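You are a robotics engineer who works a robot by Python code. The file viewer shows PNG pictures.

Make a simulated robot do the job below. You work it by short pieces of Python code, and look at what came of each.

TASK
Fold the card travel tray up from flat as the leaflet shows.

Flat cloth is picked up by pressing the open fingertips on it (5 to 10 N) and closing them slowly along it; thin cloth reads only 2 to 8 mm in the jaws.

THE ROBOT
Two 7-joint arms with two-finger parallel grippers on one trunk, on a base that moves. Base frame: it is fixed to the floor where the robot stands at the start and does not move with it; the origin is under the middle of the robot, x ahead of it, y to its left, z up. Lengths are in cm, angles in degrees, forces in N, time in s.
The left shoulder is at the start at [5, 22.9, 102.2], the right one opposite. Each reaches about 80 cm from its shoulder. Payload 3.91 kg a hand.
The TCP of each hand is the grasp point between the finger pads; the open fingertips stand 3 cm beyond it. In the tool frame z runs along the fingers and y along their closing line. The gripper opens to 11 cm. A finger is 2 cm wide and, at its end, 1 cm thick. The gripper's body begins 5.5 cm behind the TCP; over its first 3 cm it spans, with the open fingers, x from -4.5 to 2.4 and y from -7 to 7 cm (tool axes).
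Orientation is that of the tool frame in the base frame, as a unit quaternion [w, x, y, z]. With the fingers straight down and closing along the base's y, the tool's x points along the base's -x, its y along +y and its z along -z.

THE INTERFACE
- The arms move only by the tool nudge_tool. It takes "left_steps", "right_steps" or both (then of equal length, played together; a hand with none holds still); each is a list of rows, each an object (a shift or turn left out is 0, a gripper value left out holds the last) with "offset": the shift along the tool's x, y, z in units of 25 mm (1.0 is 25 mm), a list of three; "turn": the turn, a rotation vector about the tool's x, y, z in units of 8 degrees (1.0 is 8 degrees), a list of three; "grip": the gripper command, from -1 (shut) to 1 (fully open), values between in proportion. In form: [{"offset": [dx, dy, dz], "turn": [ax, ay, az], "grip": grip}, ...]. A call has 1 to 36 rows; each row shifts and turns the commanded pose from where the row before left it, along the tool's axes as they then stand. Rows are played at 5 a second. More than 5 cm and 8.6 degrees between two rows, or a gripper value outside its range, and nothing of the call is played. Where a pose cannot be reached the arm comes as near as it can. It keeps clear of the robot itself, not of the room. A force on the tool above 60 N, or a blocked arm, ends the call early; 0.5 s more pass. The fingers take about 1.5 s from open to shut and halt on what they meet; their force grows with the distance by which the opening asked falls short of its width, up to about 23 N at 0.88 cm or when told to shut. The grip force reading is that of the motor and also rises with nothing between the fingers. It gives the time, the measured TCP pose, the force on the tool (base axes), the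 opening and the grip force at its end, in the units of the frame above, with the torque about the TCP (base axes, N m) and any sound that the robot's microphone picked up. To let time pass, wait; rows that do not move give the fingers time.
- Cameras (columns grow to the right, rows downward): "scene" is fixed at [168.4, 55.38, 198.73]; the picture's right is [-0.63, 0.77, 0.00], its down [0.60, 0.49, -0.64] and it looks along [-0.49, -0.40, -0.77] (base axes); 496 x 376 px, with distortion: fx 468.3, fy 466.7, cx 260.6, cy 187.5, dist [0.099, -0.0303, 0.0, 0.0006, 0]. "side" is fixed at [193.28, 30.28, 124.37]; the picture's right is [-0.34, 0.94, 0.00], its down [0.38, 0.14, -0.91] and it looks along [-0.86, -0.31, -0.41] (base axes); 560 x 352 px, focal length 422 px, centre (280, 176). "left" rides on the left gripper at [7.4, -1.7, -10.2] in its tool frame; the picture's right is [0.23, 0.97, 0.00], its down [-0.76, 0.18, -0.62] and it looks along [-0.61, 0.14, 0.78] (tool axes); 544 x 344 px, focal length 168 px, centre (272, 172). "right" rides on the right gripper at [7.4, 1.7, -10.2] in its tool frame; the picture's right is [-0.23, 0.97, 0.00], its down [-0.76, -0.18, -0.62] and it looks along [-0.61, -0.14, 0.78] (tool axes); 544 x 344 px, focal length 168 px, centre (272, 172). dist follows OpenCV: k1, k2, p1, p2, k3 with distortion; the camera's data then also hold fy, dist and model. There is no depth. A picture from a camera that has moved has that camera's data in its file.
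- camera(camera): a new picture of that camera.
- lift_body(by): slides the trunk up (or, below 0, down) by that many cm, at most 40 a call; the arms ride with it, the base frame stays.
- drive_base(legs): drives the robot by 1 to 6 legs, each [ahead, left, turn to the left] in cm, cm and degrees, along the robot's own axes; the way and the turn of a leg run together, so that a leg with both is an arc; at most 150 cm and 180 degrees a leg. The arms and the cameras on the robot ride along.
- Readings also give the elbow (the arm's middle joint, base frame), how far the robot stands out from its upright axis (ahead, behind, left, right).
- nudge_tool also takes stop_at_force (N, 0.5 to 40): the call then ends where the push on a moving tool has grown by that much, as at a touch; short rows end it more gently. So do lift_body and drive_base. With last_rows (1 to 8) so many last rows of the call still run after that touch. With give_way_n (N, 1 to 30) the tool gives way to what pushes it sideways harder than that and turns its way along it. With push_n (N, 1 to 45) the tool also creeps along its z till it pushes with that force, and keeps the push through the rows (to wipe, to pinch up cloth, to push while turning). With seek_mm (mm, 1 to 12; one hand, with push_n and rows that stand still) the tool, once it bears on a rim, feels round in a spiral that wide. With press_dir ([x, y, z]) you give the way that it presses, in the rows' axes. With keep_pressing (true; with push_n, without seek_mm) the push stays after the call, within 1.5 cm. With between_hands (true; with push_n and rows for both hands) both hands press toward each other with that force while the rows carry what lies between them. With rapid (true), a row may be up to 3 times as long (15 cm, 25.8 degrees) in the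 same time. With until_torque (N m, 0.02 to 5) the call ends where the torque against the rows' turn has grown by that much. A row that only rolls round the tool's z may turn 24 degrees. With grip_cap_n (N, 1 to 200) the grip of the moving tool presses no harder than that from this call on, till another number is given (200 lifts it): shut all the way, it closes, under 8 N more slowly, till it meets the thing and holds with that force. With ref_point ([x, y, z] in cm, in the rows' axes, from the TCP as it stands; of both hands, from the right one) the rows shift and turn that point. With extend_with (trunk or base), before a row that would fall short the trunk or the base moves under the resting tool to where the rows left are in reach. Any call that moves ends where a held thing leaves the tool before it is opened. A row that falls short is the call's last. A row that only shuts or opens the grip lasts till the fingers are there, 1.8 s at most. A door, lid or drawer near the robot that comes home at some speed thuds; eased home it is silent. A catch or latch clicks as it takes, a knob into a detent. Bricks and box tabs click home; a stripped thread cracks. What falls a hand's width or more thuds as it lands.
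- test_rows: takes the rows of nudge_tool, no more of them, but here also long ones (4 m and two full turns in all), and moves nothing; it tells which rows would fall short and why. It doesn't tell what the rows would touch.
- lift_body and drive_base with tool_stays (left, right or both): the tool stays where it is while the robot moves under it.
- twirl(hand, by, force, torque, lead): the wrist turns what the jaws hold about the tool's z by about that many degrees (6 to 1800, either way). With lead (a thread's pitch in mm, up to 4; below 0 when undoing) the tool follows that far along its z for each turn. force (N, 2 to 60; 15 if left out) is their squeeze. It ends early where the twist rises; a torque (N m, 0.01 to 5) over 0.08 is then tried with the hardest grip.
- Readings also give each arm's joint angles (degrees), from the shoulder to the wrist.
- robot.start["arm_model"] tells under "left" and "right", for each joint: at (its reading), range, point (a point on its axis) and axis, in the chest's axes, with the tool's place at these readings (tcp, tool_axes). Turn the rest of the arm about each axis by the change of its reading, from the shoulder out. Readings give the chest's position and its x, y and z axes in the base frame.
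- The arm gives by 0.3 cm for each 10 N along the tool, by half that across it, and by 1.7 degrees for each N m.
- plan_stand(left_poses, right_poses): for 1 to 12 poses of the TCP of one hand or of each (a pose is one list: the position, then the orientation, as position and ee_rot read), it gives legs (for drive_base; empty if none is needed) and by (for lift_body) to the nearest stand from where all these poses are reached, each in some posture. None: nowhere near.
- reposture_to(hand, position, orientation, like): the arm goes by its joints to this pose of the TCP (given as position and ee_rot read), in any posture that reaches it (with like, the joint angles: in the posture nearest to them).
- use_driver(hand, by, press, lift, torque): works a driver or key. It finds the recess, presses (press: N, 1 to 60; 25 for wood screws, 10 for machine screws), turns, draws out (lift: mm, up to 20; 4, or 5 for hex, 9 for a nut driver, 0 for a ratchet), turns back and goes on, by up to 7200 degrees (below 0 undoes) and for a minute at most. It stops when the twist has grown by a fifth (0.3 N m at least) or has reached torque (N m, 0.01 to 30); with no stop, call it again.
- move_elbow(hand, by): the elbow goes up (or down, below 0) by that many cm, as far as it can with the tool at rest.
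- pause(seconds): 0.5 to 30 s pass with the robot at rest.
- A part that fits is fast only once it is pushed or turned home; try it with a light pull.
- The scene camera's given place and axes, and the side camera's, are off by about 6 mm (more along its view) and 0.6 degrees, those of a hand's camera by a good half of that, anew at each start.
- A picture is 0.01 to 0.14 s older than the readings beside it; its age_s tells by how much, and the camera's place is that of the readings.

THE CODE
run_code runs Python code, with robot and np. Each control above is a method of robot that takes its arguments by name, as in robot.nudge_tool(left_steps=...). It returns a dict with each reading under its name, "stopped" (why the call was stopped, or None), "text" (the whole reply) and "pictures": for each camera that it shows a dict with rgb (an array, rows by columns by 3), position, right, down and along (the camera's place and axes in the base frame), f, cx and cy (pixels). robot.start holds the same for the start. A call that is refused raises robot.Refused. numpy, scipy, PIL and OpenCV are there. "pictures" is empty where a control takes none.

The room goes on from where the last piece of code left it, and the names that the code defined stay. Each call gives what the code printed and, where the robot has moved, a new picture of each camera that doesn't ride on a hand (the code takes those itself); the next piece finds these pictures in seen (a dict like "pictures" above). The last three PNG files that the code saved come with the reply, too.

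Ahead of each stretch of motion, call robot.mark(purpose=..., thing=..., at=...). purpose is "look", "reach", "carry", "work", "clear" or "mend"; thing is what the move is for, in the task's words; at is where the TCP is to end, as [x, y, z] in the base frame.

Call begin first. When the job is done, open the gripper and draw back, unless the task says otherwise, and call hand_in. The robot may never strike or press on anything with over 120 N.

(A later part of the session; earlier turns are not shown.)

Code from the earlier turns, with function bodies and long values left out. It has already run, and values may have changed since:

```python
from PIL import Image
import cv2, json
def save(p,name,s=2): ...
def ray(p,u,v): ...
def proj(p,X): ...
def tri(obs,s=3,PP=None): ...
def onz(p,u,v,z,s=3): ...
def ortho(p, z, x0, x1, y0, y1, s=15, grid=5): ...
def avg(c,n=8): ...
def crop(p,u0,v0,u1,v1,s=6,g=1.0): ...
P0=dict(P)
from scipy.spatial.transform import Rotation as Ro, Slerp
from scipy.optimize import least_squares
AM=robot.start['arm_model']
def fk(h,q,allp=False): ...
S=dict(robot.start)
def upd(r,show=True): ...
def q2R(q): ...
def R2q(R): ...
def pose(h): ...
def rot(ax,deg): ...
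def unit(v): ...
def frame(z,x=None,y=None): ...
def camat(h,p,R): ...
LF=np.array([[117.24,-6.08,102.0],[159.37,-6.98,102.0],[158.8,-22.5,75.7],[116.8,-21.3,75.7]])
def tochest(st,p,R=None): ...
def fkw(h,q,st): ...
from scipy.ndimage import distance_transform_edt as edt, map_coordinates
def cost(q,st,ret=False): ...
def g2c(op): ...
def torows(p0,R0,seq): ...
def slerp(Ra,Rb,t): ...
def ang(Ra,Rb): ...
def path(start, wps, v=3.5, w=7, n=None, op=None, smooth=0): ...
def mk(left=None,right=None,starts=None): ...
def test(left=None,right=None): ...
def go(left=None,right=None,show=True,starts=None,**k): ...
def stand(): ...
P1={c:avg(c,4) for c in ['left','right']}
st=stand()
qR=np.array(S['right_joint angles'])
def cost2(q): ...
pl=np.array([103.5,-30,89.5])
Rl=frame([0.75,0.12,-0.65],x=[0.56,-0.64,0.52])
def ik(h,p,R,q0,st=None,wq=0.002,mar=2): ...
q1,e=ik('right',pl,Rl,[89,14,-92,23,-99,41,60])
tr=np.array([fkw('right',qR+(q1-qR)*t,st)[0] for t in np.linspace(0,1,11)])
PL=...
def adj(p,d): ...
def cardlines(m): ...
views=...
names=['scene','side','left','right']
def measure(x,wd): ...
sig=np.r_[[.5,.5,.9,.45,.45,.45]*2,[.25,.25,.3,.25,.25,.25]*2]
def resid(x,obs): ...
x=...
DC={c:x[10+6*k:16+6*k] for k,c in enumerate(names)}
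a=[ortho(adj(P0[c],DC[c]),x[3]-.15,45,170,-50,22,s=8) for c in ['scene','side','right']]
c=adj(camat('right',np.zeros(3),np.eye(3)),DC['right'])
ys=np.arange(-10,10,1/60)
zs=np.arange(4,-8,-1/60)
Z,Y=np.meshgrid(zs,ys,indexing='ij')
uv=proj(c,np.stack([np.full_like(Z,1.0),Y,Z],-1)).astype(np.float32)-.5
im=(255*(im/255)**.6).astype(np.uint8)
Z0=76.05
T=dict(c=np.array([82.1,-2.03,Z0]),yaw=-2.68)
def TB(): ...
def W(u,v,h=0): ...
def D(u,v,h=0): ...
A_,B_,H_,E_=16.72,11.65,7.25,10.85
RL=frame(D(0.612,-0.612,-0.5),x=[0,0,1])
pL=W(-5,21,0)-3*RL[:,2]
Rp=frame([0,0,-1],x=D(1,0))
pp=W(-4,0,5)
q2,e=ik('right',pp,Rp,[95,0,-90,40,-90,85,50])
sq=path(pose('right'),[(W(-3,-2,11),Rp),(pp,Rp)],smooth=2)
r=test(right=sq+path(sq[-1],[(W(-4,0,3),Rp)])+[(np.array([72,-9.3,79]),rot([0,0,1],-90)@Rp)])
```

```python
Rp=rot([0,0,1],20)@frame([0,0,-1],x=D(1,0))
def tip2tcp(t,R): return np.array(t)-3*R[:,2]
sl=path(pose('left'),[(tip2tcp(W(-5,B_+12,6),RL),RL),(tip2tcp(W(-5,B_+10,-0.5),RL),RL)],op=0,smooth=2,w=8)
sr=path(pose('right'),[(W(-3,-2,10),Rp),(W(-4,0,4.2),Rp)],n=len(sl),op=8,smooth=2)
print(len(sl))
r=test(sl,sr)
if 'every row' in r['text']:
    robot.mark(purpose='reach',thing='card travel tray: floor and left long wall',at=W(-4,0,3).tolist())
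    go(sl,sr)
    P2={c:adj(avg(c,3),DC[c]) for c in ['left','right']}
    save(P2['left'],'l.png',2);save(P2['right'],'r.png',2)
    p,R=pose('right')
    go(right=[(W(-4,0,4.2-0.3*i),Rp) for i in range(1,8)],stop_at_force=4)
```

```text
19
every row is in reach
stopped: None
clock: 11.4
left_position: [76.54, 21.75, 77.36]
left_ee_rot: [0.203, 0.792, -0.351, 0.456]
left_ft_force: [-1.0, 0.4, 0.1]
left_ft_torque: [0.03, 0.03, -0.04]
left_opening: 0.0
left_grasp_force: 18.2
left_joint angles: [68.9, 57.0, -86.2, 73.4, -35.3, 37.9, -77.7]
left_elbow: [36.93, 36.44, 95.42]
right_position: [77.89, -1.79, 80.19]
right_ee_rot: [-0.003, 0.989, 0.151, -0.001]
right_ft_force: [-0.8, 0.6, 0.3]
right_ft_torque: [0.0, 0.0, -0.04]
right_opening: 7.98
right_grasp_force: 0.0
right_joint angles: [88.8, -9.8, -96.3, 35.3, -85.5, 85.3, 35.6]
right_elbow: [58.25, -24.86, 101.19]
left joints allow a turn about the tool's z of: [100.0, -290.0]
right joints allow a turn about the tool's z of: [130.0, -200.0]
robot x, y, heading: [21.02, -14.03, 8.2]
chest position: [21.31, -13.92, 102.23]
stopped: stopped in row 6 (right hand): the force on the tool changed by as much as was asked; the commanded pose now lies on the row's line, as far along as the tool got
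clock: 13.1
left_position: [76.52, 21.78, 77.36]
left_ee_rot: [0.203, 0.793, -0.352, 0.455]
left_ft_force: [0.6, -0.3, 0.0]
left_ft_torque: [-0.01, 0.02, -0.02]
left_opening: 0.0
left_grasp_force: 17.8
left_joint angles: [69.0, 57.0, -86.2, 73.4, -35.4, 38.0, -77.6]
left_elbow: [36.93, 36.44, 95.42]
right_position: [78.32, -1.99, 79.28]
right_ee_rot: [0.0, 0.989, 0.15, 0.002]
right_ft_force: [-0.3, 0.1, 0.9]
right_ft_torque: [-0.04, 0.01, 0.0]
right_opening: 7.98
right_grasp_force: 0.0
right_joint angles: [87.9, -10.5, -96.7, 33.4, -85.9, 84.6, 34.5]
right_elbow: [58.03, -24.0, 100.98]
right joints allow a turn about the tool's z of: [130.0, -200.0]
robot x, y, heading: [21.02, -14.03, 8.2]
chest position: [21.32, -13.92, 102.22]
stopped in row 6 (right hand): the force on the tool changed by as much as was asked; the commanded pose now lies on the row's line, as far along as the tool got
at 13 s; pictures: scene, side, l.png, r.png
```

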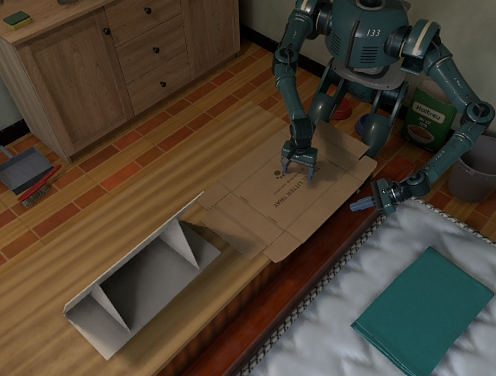

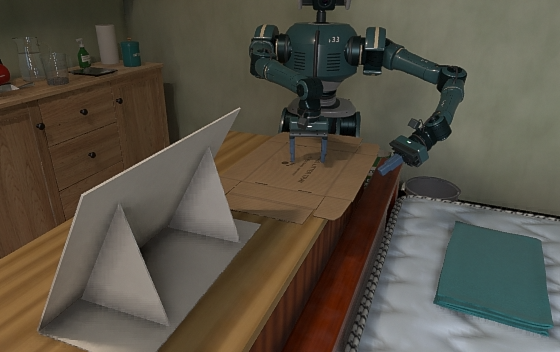

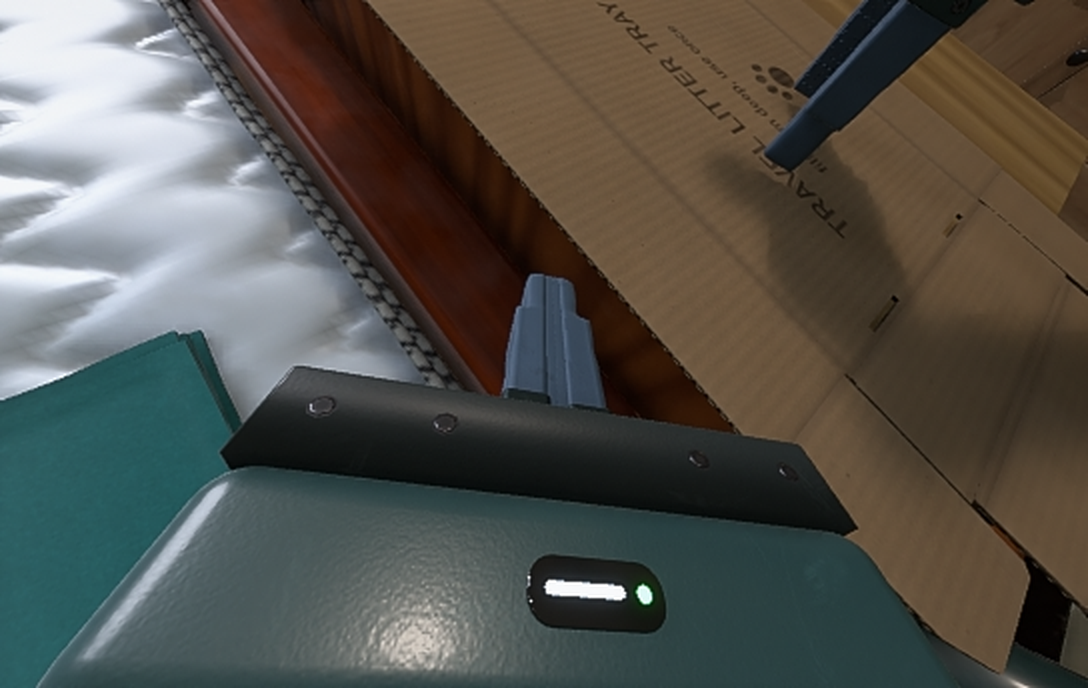

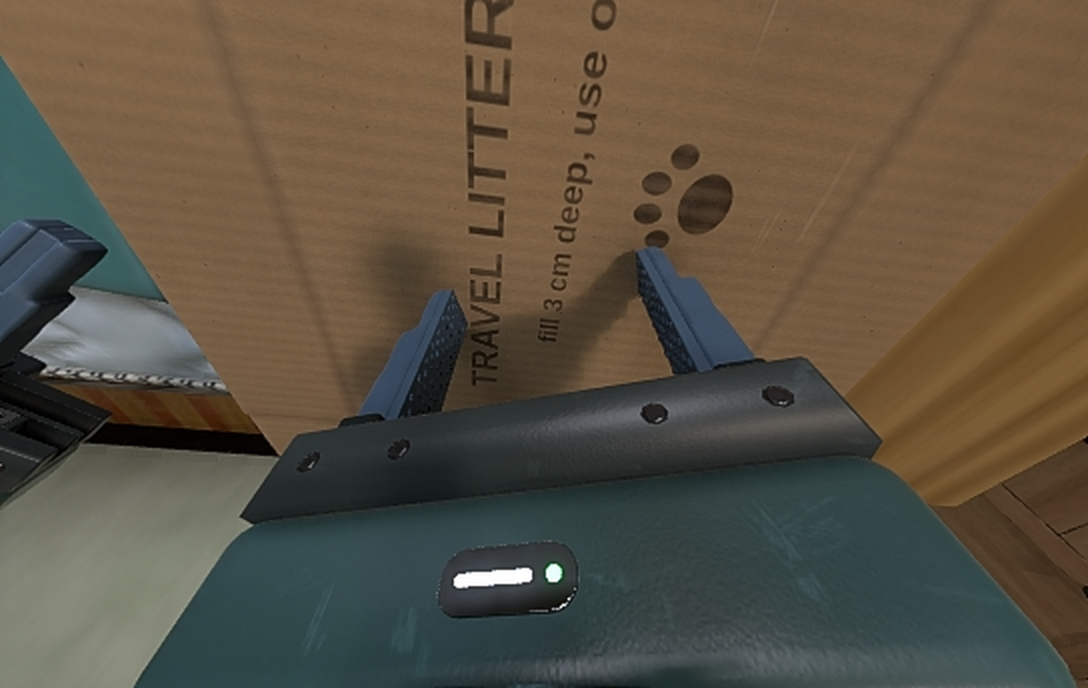

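```python
Z0=76.22;T['c'][2]=Z0
CMD={'left':(sl[-1][0],sl[-1][1]),'right':pose('right')}
def mk(left=None,right=None,starts=None):
    kw={};n=max(len(left or []),len(right or []))
    for h,s in (('left',left),('right',right)):
        if s:
            s=list(s)+[s[-1]]*(n-len(s)); st=CMD[h]
            kw[h+'_steps']=torows(st[0],st[1],s)
    return kw
def brief(r):
    print('t',r.get('clock'),'stopped:',r.get('stopped'))
    for h in('left','right'):
        print(' ',h,S[h+'_position'],'F',S[h+'_ft_force'],'T',S[h+'_ft_torque'],'op',S[h+'_opening'],'gf',S[h+'_grasp_force'],'q',np.round(S[h+'_joint angles']).astype(int))
    known=('clock','left_','right_','chest','stands','trunk','robot x','left joints','right joints','stopped in')
    for l in r['text'].split('\n'):
        if not l.startswith(known) or 'mean' in l: print('  >>',l)
def go(left=None,right=None,**k):
    r=upd(robot.nudge_tool(**mk(left,right),**k),False);brief(r)
    for h,s in (('left',left),('right',right)):
        if s:
            if r.get('stopped') or 'push_n' in k or 'give_way_n' in k: CMD[h]=pose(h)
            else: CMD[h]=(np.array(s[-1][0],float),s[-1][1])
    return r
def fingerpts(op=0):
    pts=[]
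    for z in np.arange(-5,3.01,0.1):
        t=1.0 if z>0.01 else 1.45
        for sg in(1,-1):
            for xx in(1,-1):
                for yy in(0,t): pts.append([xx,sg*(op/2+yy),z])
    return np.array(pts)
FP=fingerpts()
def wallangle(p,R,hinge,out,H=H_,up=np.array([0,0,1.]),pts=None):
    X=(FP if pts is None else pts)@R.T+p-hinge;s=X@out;h=X@up+0.09;r=np.hypot(s,h);m=r<=H
    if not m.any(): return None
    a=np.degrees(np.arctan2(h,s)+0.09/r);a[a<-90]+=360;a[~m]=-999;i=a.argmax();return round(a[i],1),round(r[i],2),round(s.min(),2)
def sh(s,h,u=-5,side=1,R=None):
    R=RL if R is None else R
    return (tip2tcp(W(u,side*(B_+s),h),R),R)
pts=[(9.0,-1.9),(7.8,-2.8),(6.7,-2.9),(6.3,-2.0),(6.2,-0.8),(6.0,0.4),(5.6,1.6),(5.0,2.7),(4.2,3.6),(3.2,4.3),(2.2,4.7),(1.15,4.9)]
seq=[sh(*p) for p in pts]
for p,e in zip(pts,seq): print(p,wallangle(*e,W(0,B_),D(0,1)))
robot.mark(purpose='work',thing='left long wall of the card tray',at=seq[-1][0].tolist())
go(right=[CMD['right']]*2,push_n=12,keep_pressing=True)
r=go(left=seq+[seq[-1]]*2)
P2={c:adj(avg(c,2),DC[c]) for c in ['left','right']}
save(P2['left'],'l.png',2);save(P2['right'],'r.png',2)
```

```text
(9.0, -1.9) None
(7.8, -2.8) (np.float64(-12.0), np.float64(7.22), np.float64(6.74))
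(6.7, -2.9) (np.float64(-2.4), np.float64(7.23), np.float64(5.64))
(6.3, -2.0) (np.float64(7.1), np.float64(7.23), np.float64(5.24))
(6.2, -0.8) (np.float64(16.0), np.float64(7.22), np.float64(5.14))
(6.0, 0.4) (np.float64(24.9), np.float64(7.21), np.float64(4.94))
(5.6, 1.6) (np.float64(32.9), np.float64(7.24), np.float64(4.54))
(5.0, 2.7) (np.float64(43.8), np.float64(5.37), np.float64(3.94))
(4.2, 3.6) (np.float64(56.4), np.float64(5.53), np.float64(3.14))
(3.2, 4.3) (np.float64(68.8), np.float64(5.67), np.float64(2.14))
(2.2, 4.7) (np.float64(79.5), np.float64(5.77), np.float64(1.14))
(1.15, 4.9) (np.float64(90.0), np.float64(5.86), np.float64(0.09))
t 13.7 stopped: None
  left [76.47, 21.69, 77.48] F [-0.1, 0.3, -0.4] T [-0.02, -0.01, -0.01] op 0.0 gf 17.9 q [ 69  57 -86  73 -35  38 -78]
  right [78.28, -1.95, 79.27] F [-1.7, -1.2, 13.3] T [-0.13, 0.07, 0.0] op 7.99 gf 0.8 q [ 88 -11 -97  33 -86  84  34]
  >> left_mean force: [-0.3, 0.12, -0.51]
  >> right_mean force: [-0.06, -1.1, 7.36]
t 16.5 stopped: None
  left [76.15, 13.2, 82.73] F [-0.4, 5.6, -7.1] T [0.21, 0.13, 0.09] op 0.0 gf 17.9 q [ 82  56 -97  90 -50  26 -52]
  right [78.33, -1.99, 79.51] F [0.7, -4.7, 12.1] T [0.32, 0.14, -0.01] op 7.93 gf 0.1 q [ 88 -10 -96  34 -86  84  35]
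  >> left_mean force: [0.02, 5.54, -6.7]
  >> right_mean force: [0.71, -3.83, 11.29]
at 17 s; pictures: scene, side, l.png, r.png
```

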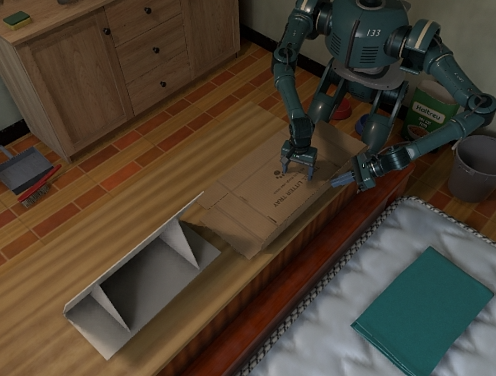

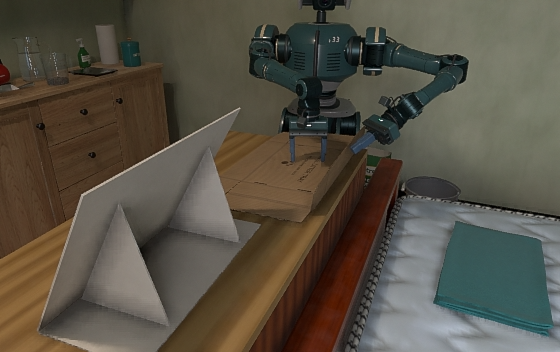

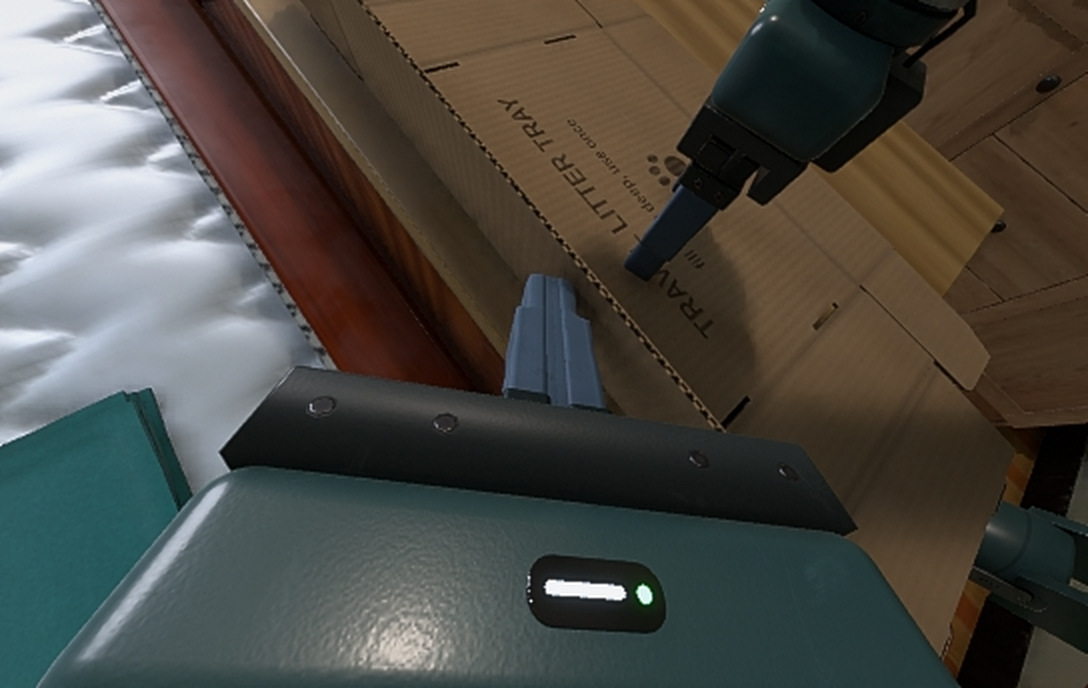

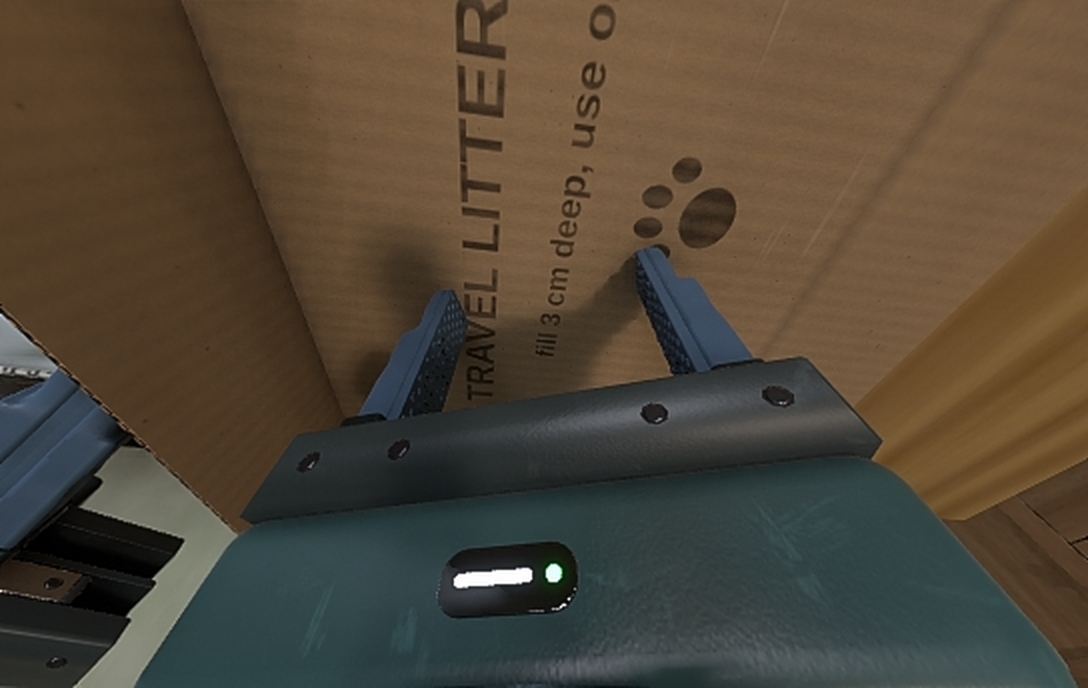

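```python
def arcpose(th,r,hinge,out,R0,extra=0):
    # leading upper corner of the shut fingertips on the wall's outer face
    up=np.array([0,0,1.]);ax=np.cross(out,up);R=rot(ax,extra)@R0 if extra else R0
    cs=np.array([[1,1,3],[1,-1,3.]]);c=cs[np.argmin((cs@R0.T)@out)]
    t=np.radians(th);d=out*np.cos(t)+up*np.sin(t);nrm=out*np.sin(t)-up*np.cos(t)
    return (hinge-0.09*up+r*d+0.09*nrm-R@c,R)
hg=W(-4.65,B_)
hg=W(-5,B_); hg=hg+D(1,0)*((CMD['left'][0]-arcpose(90,5.86,hg,D(0,1),RL)[0])@D(1,0))
print(arcpose(90,5.86,hg,D(0,1),RL)[0],CMD['left'][0])
seq=[arcpose(t,r_,hg,D(0,1),RL,e) for t,r_,e in[(99,5.5,3),(108,5.3,7),(117,5.2,10),(126,5.2,14)]]
robot.mark(purpose='work',thing='left long wall of the card tray',at=seq[-1][0].tolist())
r=go(left=seq+[seq[-1]]*2)
Pa={c:adj(avg(c,1),DC[c]) for c in ['left','right','side']}
save(Pa['right'],'r0.png',2)
seq=[arcpose(t,r_,hg,D(0,1),RL,e) for t,r_,e in[(114,5.2,10),(102,5.2,5),(90,5.2,0)]]
r=go(left=seq+[seq[-1]]*2)
P2={c:adj(avg(c,2),DC[c]) for c in ['left','right']}
save(P2['left'],'l.png',2);save(P2['right'],'r.png',2)
```

```text
[75.96 12.91 82.62] [75.96 12.91 82.62]
t 17.9 stopped: None
  left [76.01, 9.88, 82.69] F [0.9, 4.5, 5.6] T [-0.1, -0.1, 0.06] op 0.0 gf 17.9 q [ 103   48 -122   96  -72   16  -26]
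  right [78.1, -2.01, 79.25] F [1.1, -1.9, 11.2] T [-0.07, 0.06, 0.0] op 7.98 gf 0.0 q [ 88 -10 -97  34 -86  84  35]
  >> left_mean force: [2.03, 3.96, 5.49]
  >> right_mean force: [1.19, -1.78, 11.99]
t 19.0 stopped: None
  left [76.04, 12.91, 82.33] F [-0.4, 1.2, -1.5] T [0.08, 0.01, -0.03] op 0.0 gf 18.0 q [ 82  56 -98  90 -48  25 -54]
  right [78.1, -2.0, 79.25] F [1.3, -2.3, 11.5] T [-0.03, 0.12, 0.04] op 7.98 gf 0.1 q [ 88 -10 -97  34 -86  84  35]
  >> left_mean force: [-0.96, 2.54, -1.37]
  >> right_mean force: [0.48, -3.03, 11.64]
at 19 s; pictures: scene, side, r0.png, l.png, r.png
```

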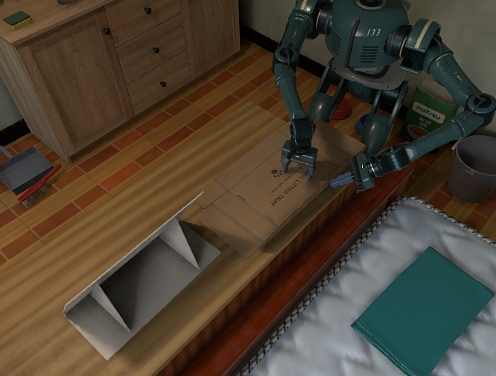

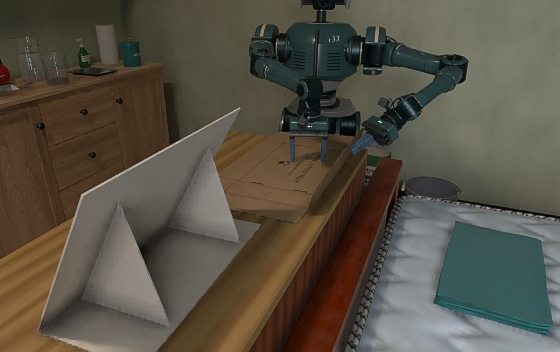

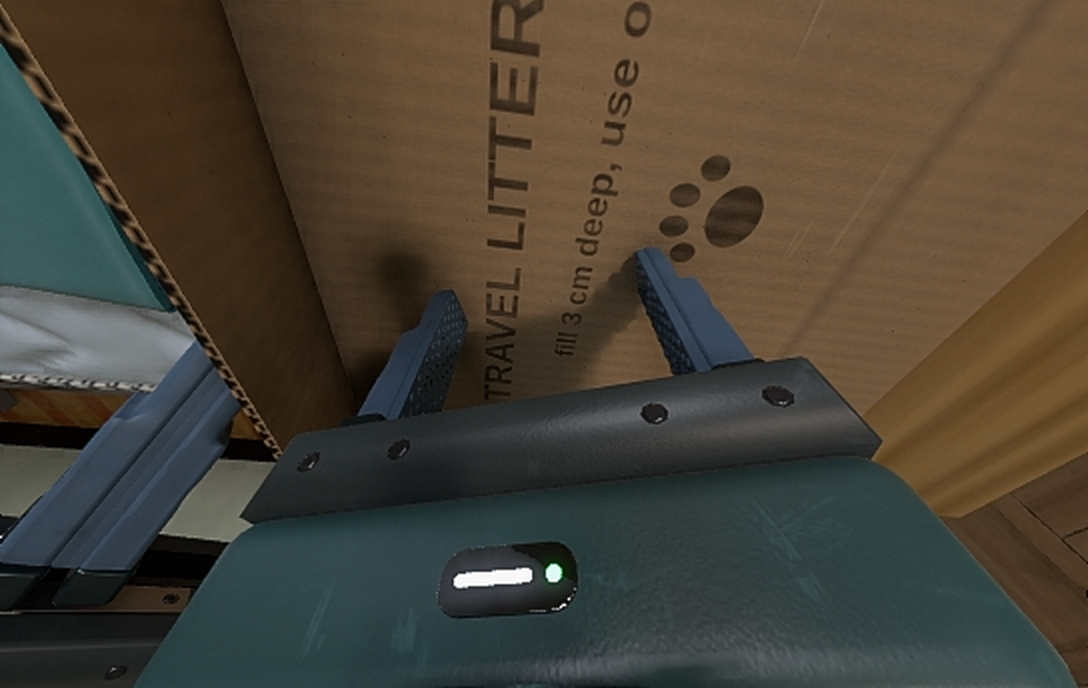

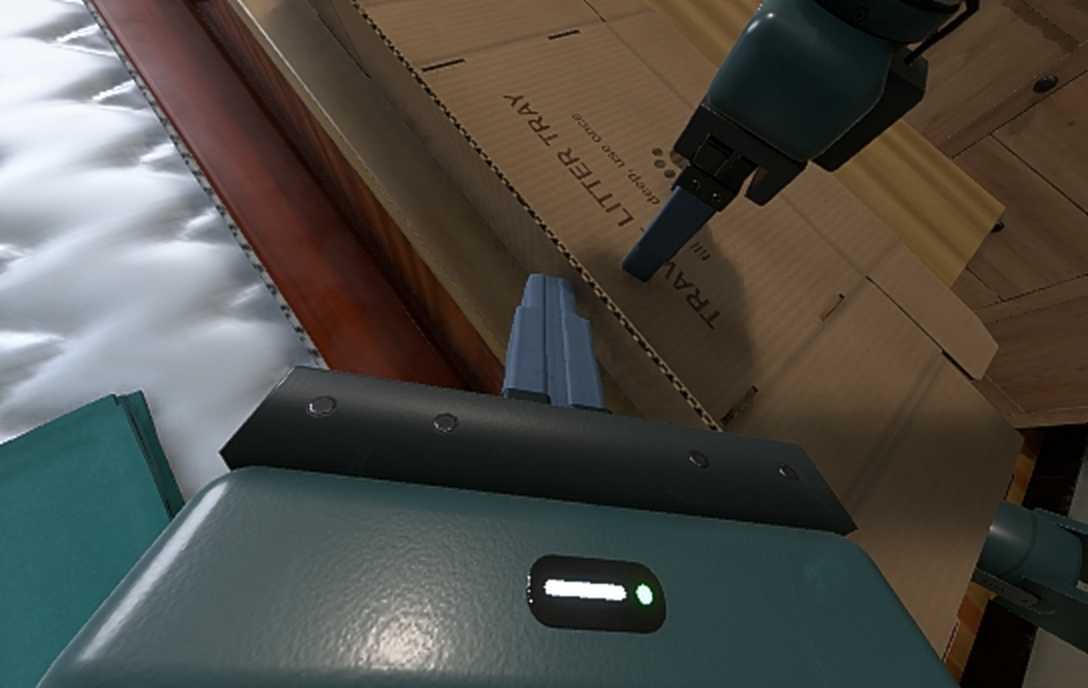

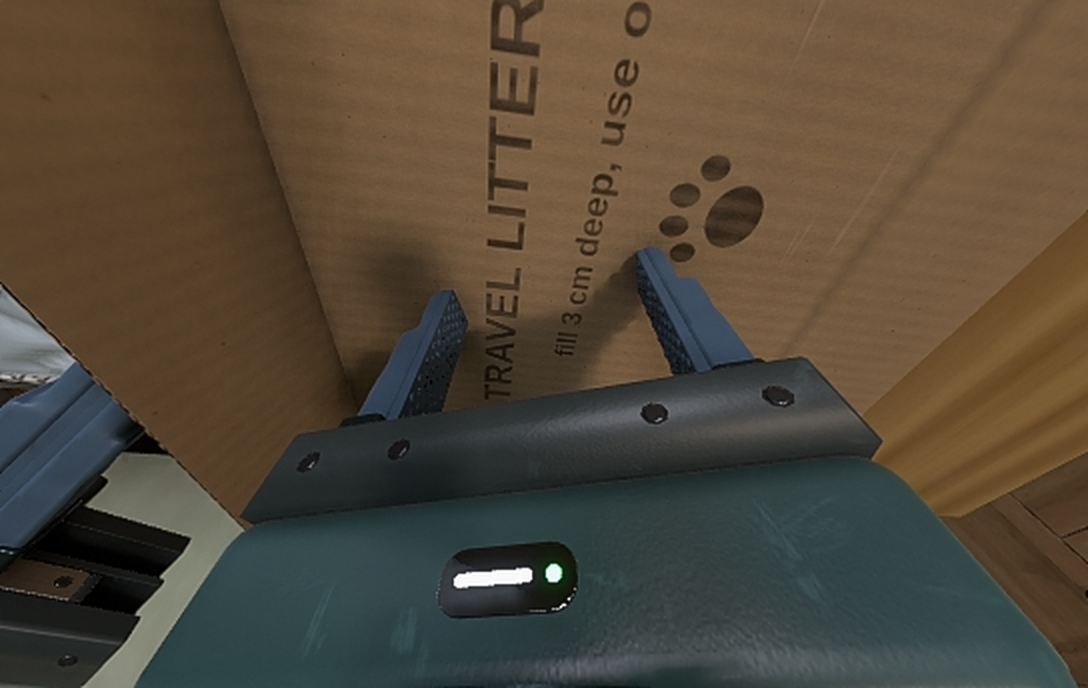

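```python
HO,SP,HI=7.05,0.7,7.5
ANG=dict(wp=0,wm=0,epp=0,epm=0,emp=0,emm=0,op=0,om=0,ip=0,im=0)  # w: wall v=+/-, e<end><side>, o/i<end>
def panels(Tt=None,A=None):
    Tt=Tt or T;A=A or ANG;B=rot([0,0,1],Tt['yaw']);out={}
    Wd=lambda L:np.array(L,float)@B.T+Tt['c']
    out['base']=Wd([[-A_,-B_,0],[A_,-B_,0],[A_,B_,0],[-A_,B_,0]])
    for sn,s in(('p',1),('m',-1)):
        t=np.radians(A['w'+sn]);d=np.array([0,s*np.cos(t),np.sin(t)]);n=np.array([0,-s*np.sin(t),np.cos(t)])
        a,b=np.array([-A_,s*B_,0]),np.array([A_,s*B_,0]);out['w'+sn]=Wd([a,b,b+H_*d,a+H_*d])
        for en,e in(('p',1),('m',-1)):
            f=np.radians(A['e'+en+sn]);g=np.array([e*np.cos(f),0,0])+n*np.sin(f);o=np.array([e*A_,s*B_,0])
            out['e'+en+sn]=Wd([o+.3*d,o+.45*d+E_*g,o+5.7*d+E_*g,o+6.5*d+(E_-2.2)*g,o+6.95*d])
    for en,e in(('p',1),('m',-1)):
        dv=lambda t:np.array([e*np.cos(np.radians(t)),0,np.sin(np.radians(t))]);y=np.array([0,1.,0])
        o=np.array([e*A_,0,0]);t=A['o'+en];i=A['i'+en];p1=o+HO*dv(t);p2=p1+SP*dv(t+i/2);p3=p2+HI*dv(t+i)
        out['o'+en]=Wd([o-B_*y,o+B_*y,p1+B_*y,p1-B_*y]);out['i'+en]=Wd([p2-11.2*y,p2+11.2*y,p3+11.2*y,p3-11.2*y])
    return out
def overlay(p,box=None,s=3,g=0.7,Tt=None,A=None,draw=True):
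    h,w=p['rgb'].shape[:2];u0,v0,u1,v1=box or (0,0,w,h);im=crop(p,u0,v0,u1,v1,s,g)
    if draw:
      for k,X in panels(Tt,A).items():
        col={'b':(0,255,0),'w':(0,255,255),'e':(255,255,0),'o':(255,0,255),'i':(255,80,80)}[k[0]]
        for a,b in zip(X,np.roll(X,-1,0)):
            Q=a+np.linspace(0,1,max(2,int(np.linalg.norm(b-a)*1.5)))[:,None]*(b-a);Q=Q[(Q-p['position'])@p['along']>1]
            for u,v in proj(p,Q) if len(Q) else []:
                if abs(u)<3000 and abs(v)<3000: cv2.circle(im,(int((u-u0)*s),int((v-v0)*s)),1,col,-1)
    return im
def raycyl(p,u,v,s,hinge,out,Rr):
    o,d=ray(p,u/s,v/s);up=np.array([0,0,1.]);o2=np.array([(o-hinge)@out,(o-hinge)@up]);d2=np.array([d@out,d@up])
    res=[]
    for t in np.roots([d2@d2,2*o2@d2,o2@o2-Rr**2]):
        if np.isreal(t): X=o2+t.real*d2;res.append(round(float(np.degrees(np.arctan2(X[1],X[0]))),1))
    return res
def loc(X): return TB().T@(np.array(X)-T['c'])
for uv in[(219,2),(350,405),(1040,2),(790,345)]: print(loc(onz(P2['right'],*uv,Z0,2)))
for uv in[(873,277),(592,12)]: print(loc(onz(P2['left'],*uv,Z0,2)))
print(raycyl(Pa['right'],140,230,2,W(0,B_-.9),D(0,1),7.25),raycyl(P2['right'],120,402,2,W(0,B_-.9),D(0,1),7.25),raycyl(P2['left'],570,258,2,W(0,B_-.9),D(0,1),7.25))
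r=upd(robot.pause(seconds=1),False);brief(r)
```

```text
[ 3.99 10.05  0.  ]
[-13.21  10.32   0.  ]
[  6.89 -13.04   0.  ]
[ -5.62 -13.17   0.  ]
[-16.94 -13.51   0.  ]
[ 17.66 -12.61   0.  ]
[-10.7, 109.2] [35.0, 84.6] [-148.0, 79.7]
t 20.0 stopped: None
  left [76.04, 12.91, 82.33] F [-1.1, 2.5, 0.5] T [-0.04, 0.01, 0.03] op 0.0 gf 18.6 q [ 82  56 -98  90 -48  25 -54]
  right [78.1, -2.0, 79.25] F [0.4, -2.5, 11.8] T [-0.09, 0.11, 0.0] op 7.98 gf 0.0 q [ 88 -10 -97  34 -86  84  35]
  >> left_mean force: [-0.78, 2.09, 0.1]
  >> right_mean force: [0.35, -2.74, 11.6]
at 20 s; pictures: scene, side
```

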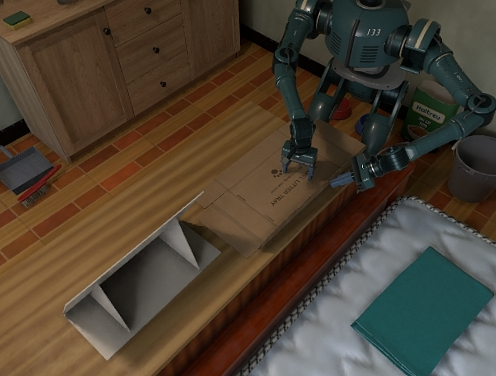

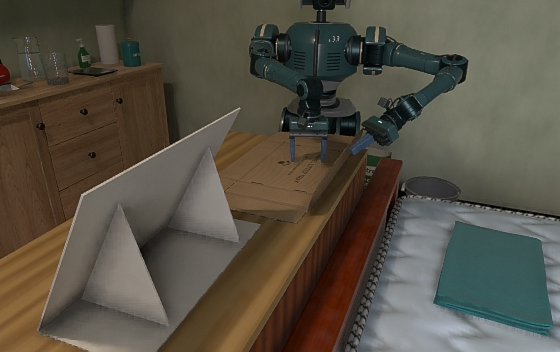

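```python
from scipy.spatial import cKDTree
def boxpts(x,y,z,d=0.7):
    g=[np.linspace(a,b,max(2,int(np.ceil((b-a)/d))+1)) for a,b in(x,y,z)];X=np.stack(np.meshgrid(*g,indexing='ij'),-1)
    m=np.ones(X.shape[:3],bool);m[1:-1,1:-1,1:-1]=False;return X[m]
def handpts(h,op,fingers=True):
    cy=-1.7 if h=='left' else 1.7
    L=[boxpts((-2.4,2.4),(-7,7),(-8.5,-5.5)),boxpts((-4.5,-2.4),(-2.5,2.5),(-10,-5.5)),boxpts((-3.5,3.5),(-6.5,6.5),(-12.5,-8.5)),boxpts((-3.8,3.8),(-3.8,3.8),(-23,-12.5),1),boxpts((3.5,9.8),(cy-2.2,cy+2.2),(-13.5,-9.0))]
    if fingers:
        for s in(1,-1):
            L+=[boxpts((-1,1),sorted((s*op/2,s*(op/2+1))),(0,3),.5),boxpts((-1,1),sorted((s*op/2,s*(op/2+1.45))),(-5.5,0),.5)]
    return np.vstack(L)
def hdist(l,r,ol,orr):
    return round(float(cKDTree(handpts('left',ol)@l[1].T+l[0]).query(handpts('right',orr)@r[1].T+r[0])[0].min()),2)
def pics(cs=('left','right','scene','side'),n=2): return {c:adj(avg(c,n),DC[c]) for c in cs}
P3=pics()
a=cv2.cvtColor(P3['right']['rgb'][0:120,200:400],cv2.COLOR_RGB2GRAY).astype(np.float32);b=cv2.cvtColor(P2['right']['rgb'][0:120,200:400],cv2.COLOR_RGB2GRAY).astype(np.float32)
print('creep px',cv2.phaseCorrelate(a,b))
T['c']=W(0.2,-1.5);T['yaw']+=0.3;ANG['wp']=76
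Image.fromarray(np.vstack([overlay(P3['left'],s=2),overlay(P3['right'],s=2)])).save('a.png')
Image.fromarray(np.vstack([overlay(P3['scene'],(180,100,400,280),5),overlay(P3['side'],(190,110,410,240),5)])).save('b.png')
hg=W(loc(hg)[0],B_)
for t,r_,e in[(90,5.4,2),(110,5.5,8),(130,5.8,14),(150,6.2,20)]:
    q=arcpose(t,r_,hg,D(0,1),RL,e);print(t,wallangle(*q,W(0,B_),D(0,1)),hdist(q,pose('right'),0,3))
```

```text
creep px ((-0.0005710268082452785, 0.007145825153038743), 0.999882177233696)
90 (np.float64(90.0), np.float64(5.4), np.float64(0.09)) 4.57
110 (np.float64(110.0), np.float64(5.5), np.float64(-1.8)) 3.58
130 (np.float64(131.7), np.float64(3.93), np.float64(-3.66)) 2.67
150 (np.float64(157.3), np.float64(4.44), np.float64(-5.32)) 1.15
at 20 s; pictures: a.png, b.png
```

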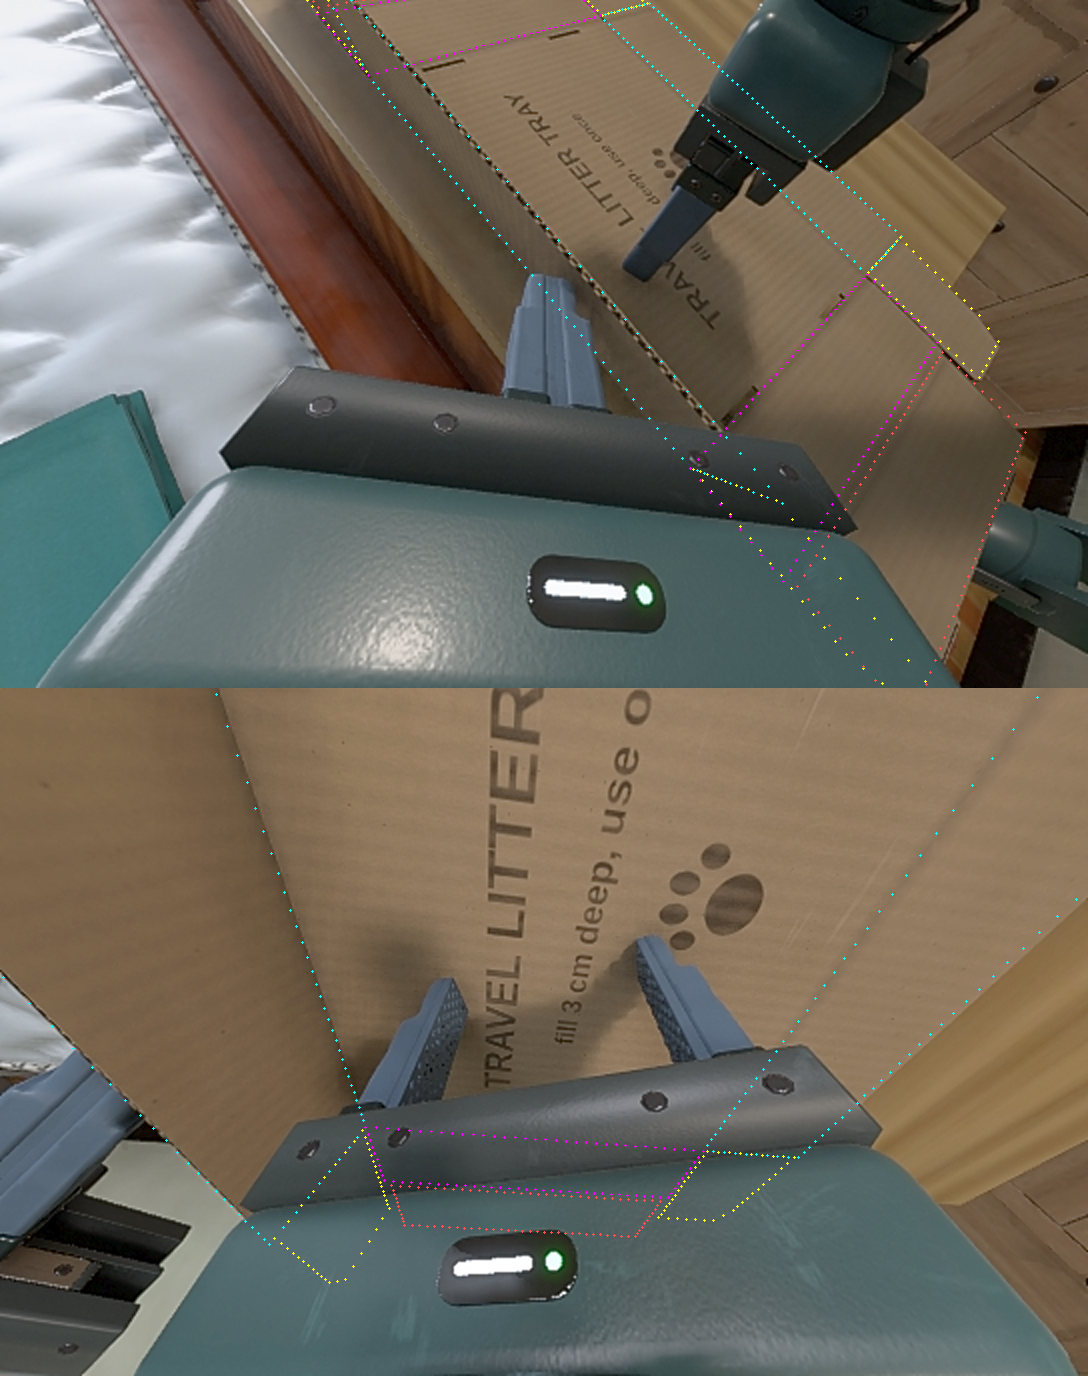

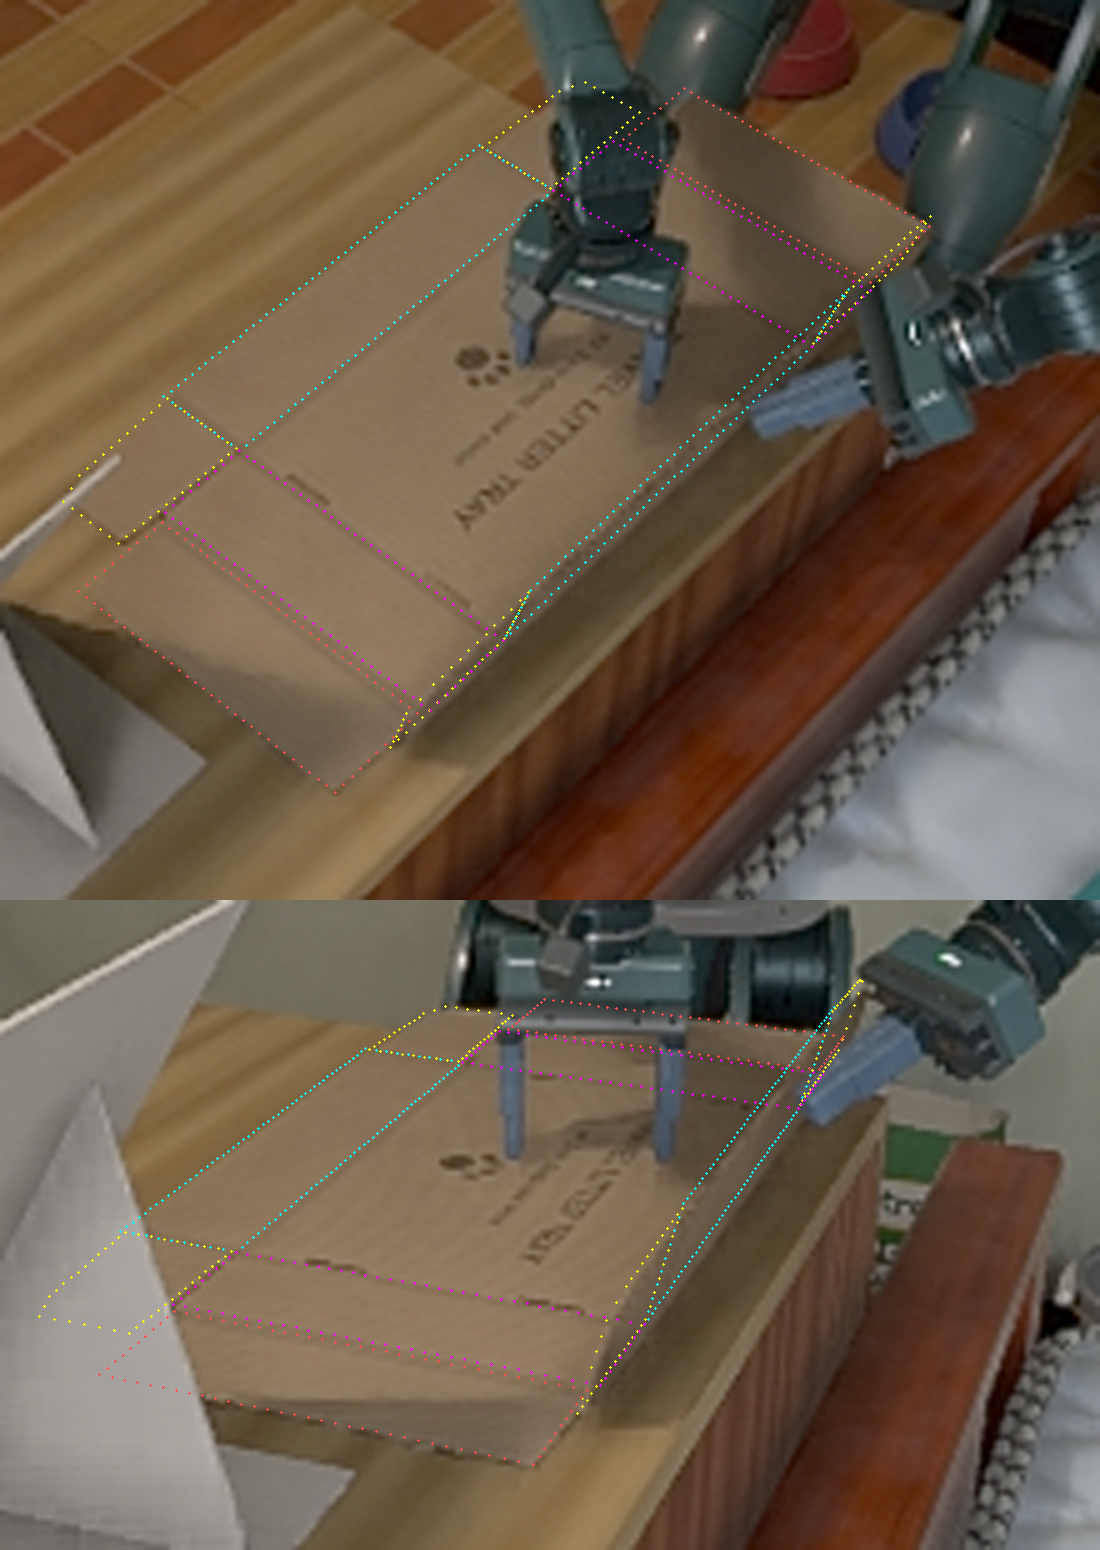

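```python
seq=[arcpose(t,r_,hg,D(0,1),RL,e) for t,r_,e in[(88,5.4,2),(99,5.4,5),(110,5.5,8),(120,5.6,10),(129,5.8,11),(137,6.0,12),(143,6.2,12)]]
for q in seq: print(wallangle(*q,W(0,B_),D(0,1)),wallangle(*q,W(0,B_),D(0,1),pts=handpts('left',0,False)),hdist(q,pose('right'),0,3))
robot.mark(purpose='work',thing='left long wall of the card tray',at=seq[-1][0].tolist())
CMD['right']=pose('right')
go(right=[(*CMD['right'],3.0)]*3,push_n=22,keep_pressing=True)
r=go(left=seq+[seq[-1]]*2)
Pa=pics(('left','right'),1)
seq=[arcpose(t,r_,hg,D(0,1),RL,e) for t,r_,e in[(132,5.9,11),(118,5.6,9),(103,5.4,6),(88,5.4,2),(74,5.4,0)]]
r=go(left=seq+[seq[-1]]*2)
P3=pics()
ANG['wp']=152;a=overlay(Pa['right'],s=2);ANG['wp']=90
Image.fromarray(np.vstack([a,overlay(P3['right'],s=2)])).save('a.png')
Image.fromarray(np.vstack([overlay(P3['scene'],(180,100,400,280),5),overlay(P3['side'],(190,110,410,240),5)])).save('b.png')
```

```text
(np.float64(88.0), np.float64(5.4), np.float64(0.28)) (np.float64(70.8), np.float64(7.21), np.float64(0.6)) 4.7
(np.float64(99.0), np.float64(5.4), np.float64(-0.76)) (np.float64(79.6), np.float64(6.97), np.float64(-0.72)) 4.09
(np.float64(110.0), np.float64(5.5), np.float64(-1.8)) (np.float64(88.9), np.float64(6.81), np.float64(-2.05)) 3.58
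(np.float64(120.0), np.float64(5.6), np.float64(-2.72)) (np.float64(99.6), np.float64(7.2), np.float64(-3.17)) 3.16
(np.float64(131.7), np.float64(3.94), np.float64(-3.58)) (np.float64(107.1), np.float64(7.1), np.float64(-4.12)) 2.81
(np.float64(142.6), np.float64(4.19), np.float64(-4.33)) (np.float64(114.2), np.float64(7.01), np.float64(-4.96)) 2.59
(np.float64(150.7), np.float64(4.46), np.float64(-4.9)) (np.float64(119.7), np.float64(6.94), np.float64(-5.53)) 2.47
t 21.4 stopped: None
  left [75.94, 12.76, 82.33] F [0.3, 1.0, -3.3] T [0.08, 0.06, 0.06] op 0.0 gf 17.8 q [ 82  56 -98  90 -48  25 -54]
  right [78.33, -1.86, 79.19] F [-2.6, -2.8, 21.6] T [-0.11, 0.13, -0.03] op 3.1 gf 1.0 q [ 88 -11 -97  32 -86  84  34]
  >> left_mean force: [0.54, 1.3, -2.13]
  >> right_mean force: [-1.83, -1.9, 16.03]
t 23.5 stopped: None
  left [75.74, 6.56, 81.89] F [2.8, 7.3, 2.1] T [0.16, -0.09, 0.1] op 0.0 gf 17.4 q [ 107   42 -129   98  -80   10  -12]
  right [78.33, -1.86, 79.19] F [-2.0, -3.6, 20.5] T [-0.04, 0.1, 0.0] op 3.1 gf 0.6 q [ 88 -11 -97  33 -86  85  34]
  >> left_mean force: [2.57, 7.29, 2.41]
  >> right_mean force: [-2.28, -2.71, 21.2]
t 25.5 stopped: None
  left [76.08, 12.83, 82.29] F [-0.3, 0.2, 0.3] T [0.02, 0.01, -0.03] op 0.0 gf 18.1 q [ 81  56 -96  90 -49  26 -54]
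  right [78.33, -1.86, 79.19] F [-2.3, -2.6, 22.7] T [-0.1, 0.07, -0.02] op 3.1 gf 0.8 q [ 88 -11 -97  32 -86  85  34]
  >> left_mean force: [0.09, 0.42, 0.13]
  >> right_mean force: [-2.06, -2.48, 22.45]
at 26 s; pictures: scene, side, a.png, b.png
```

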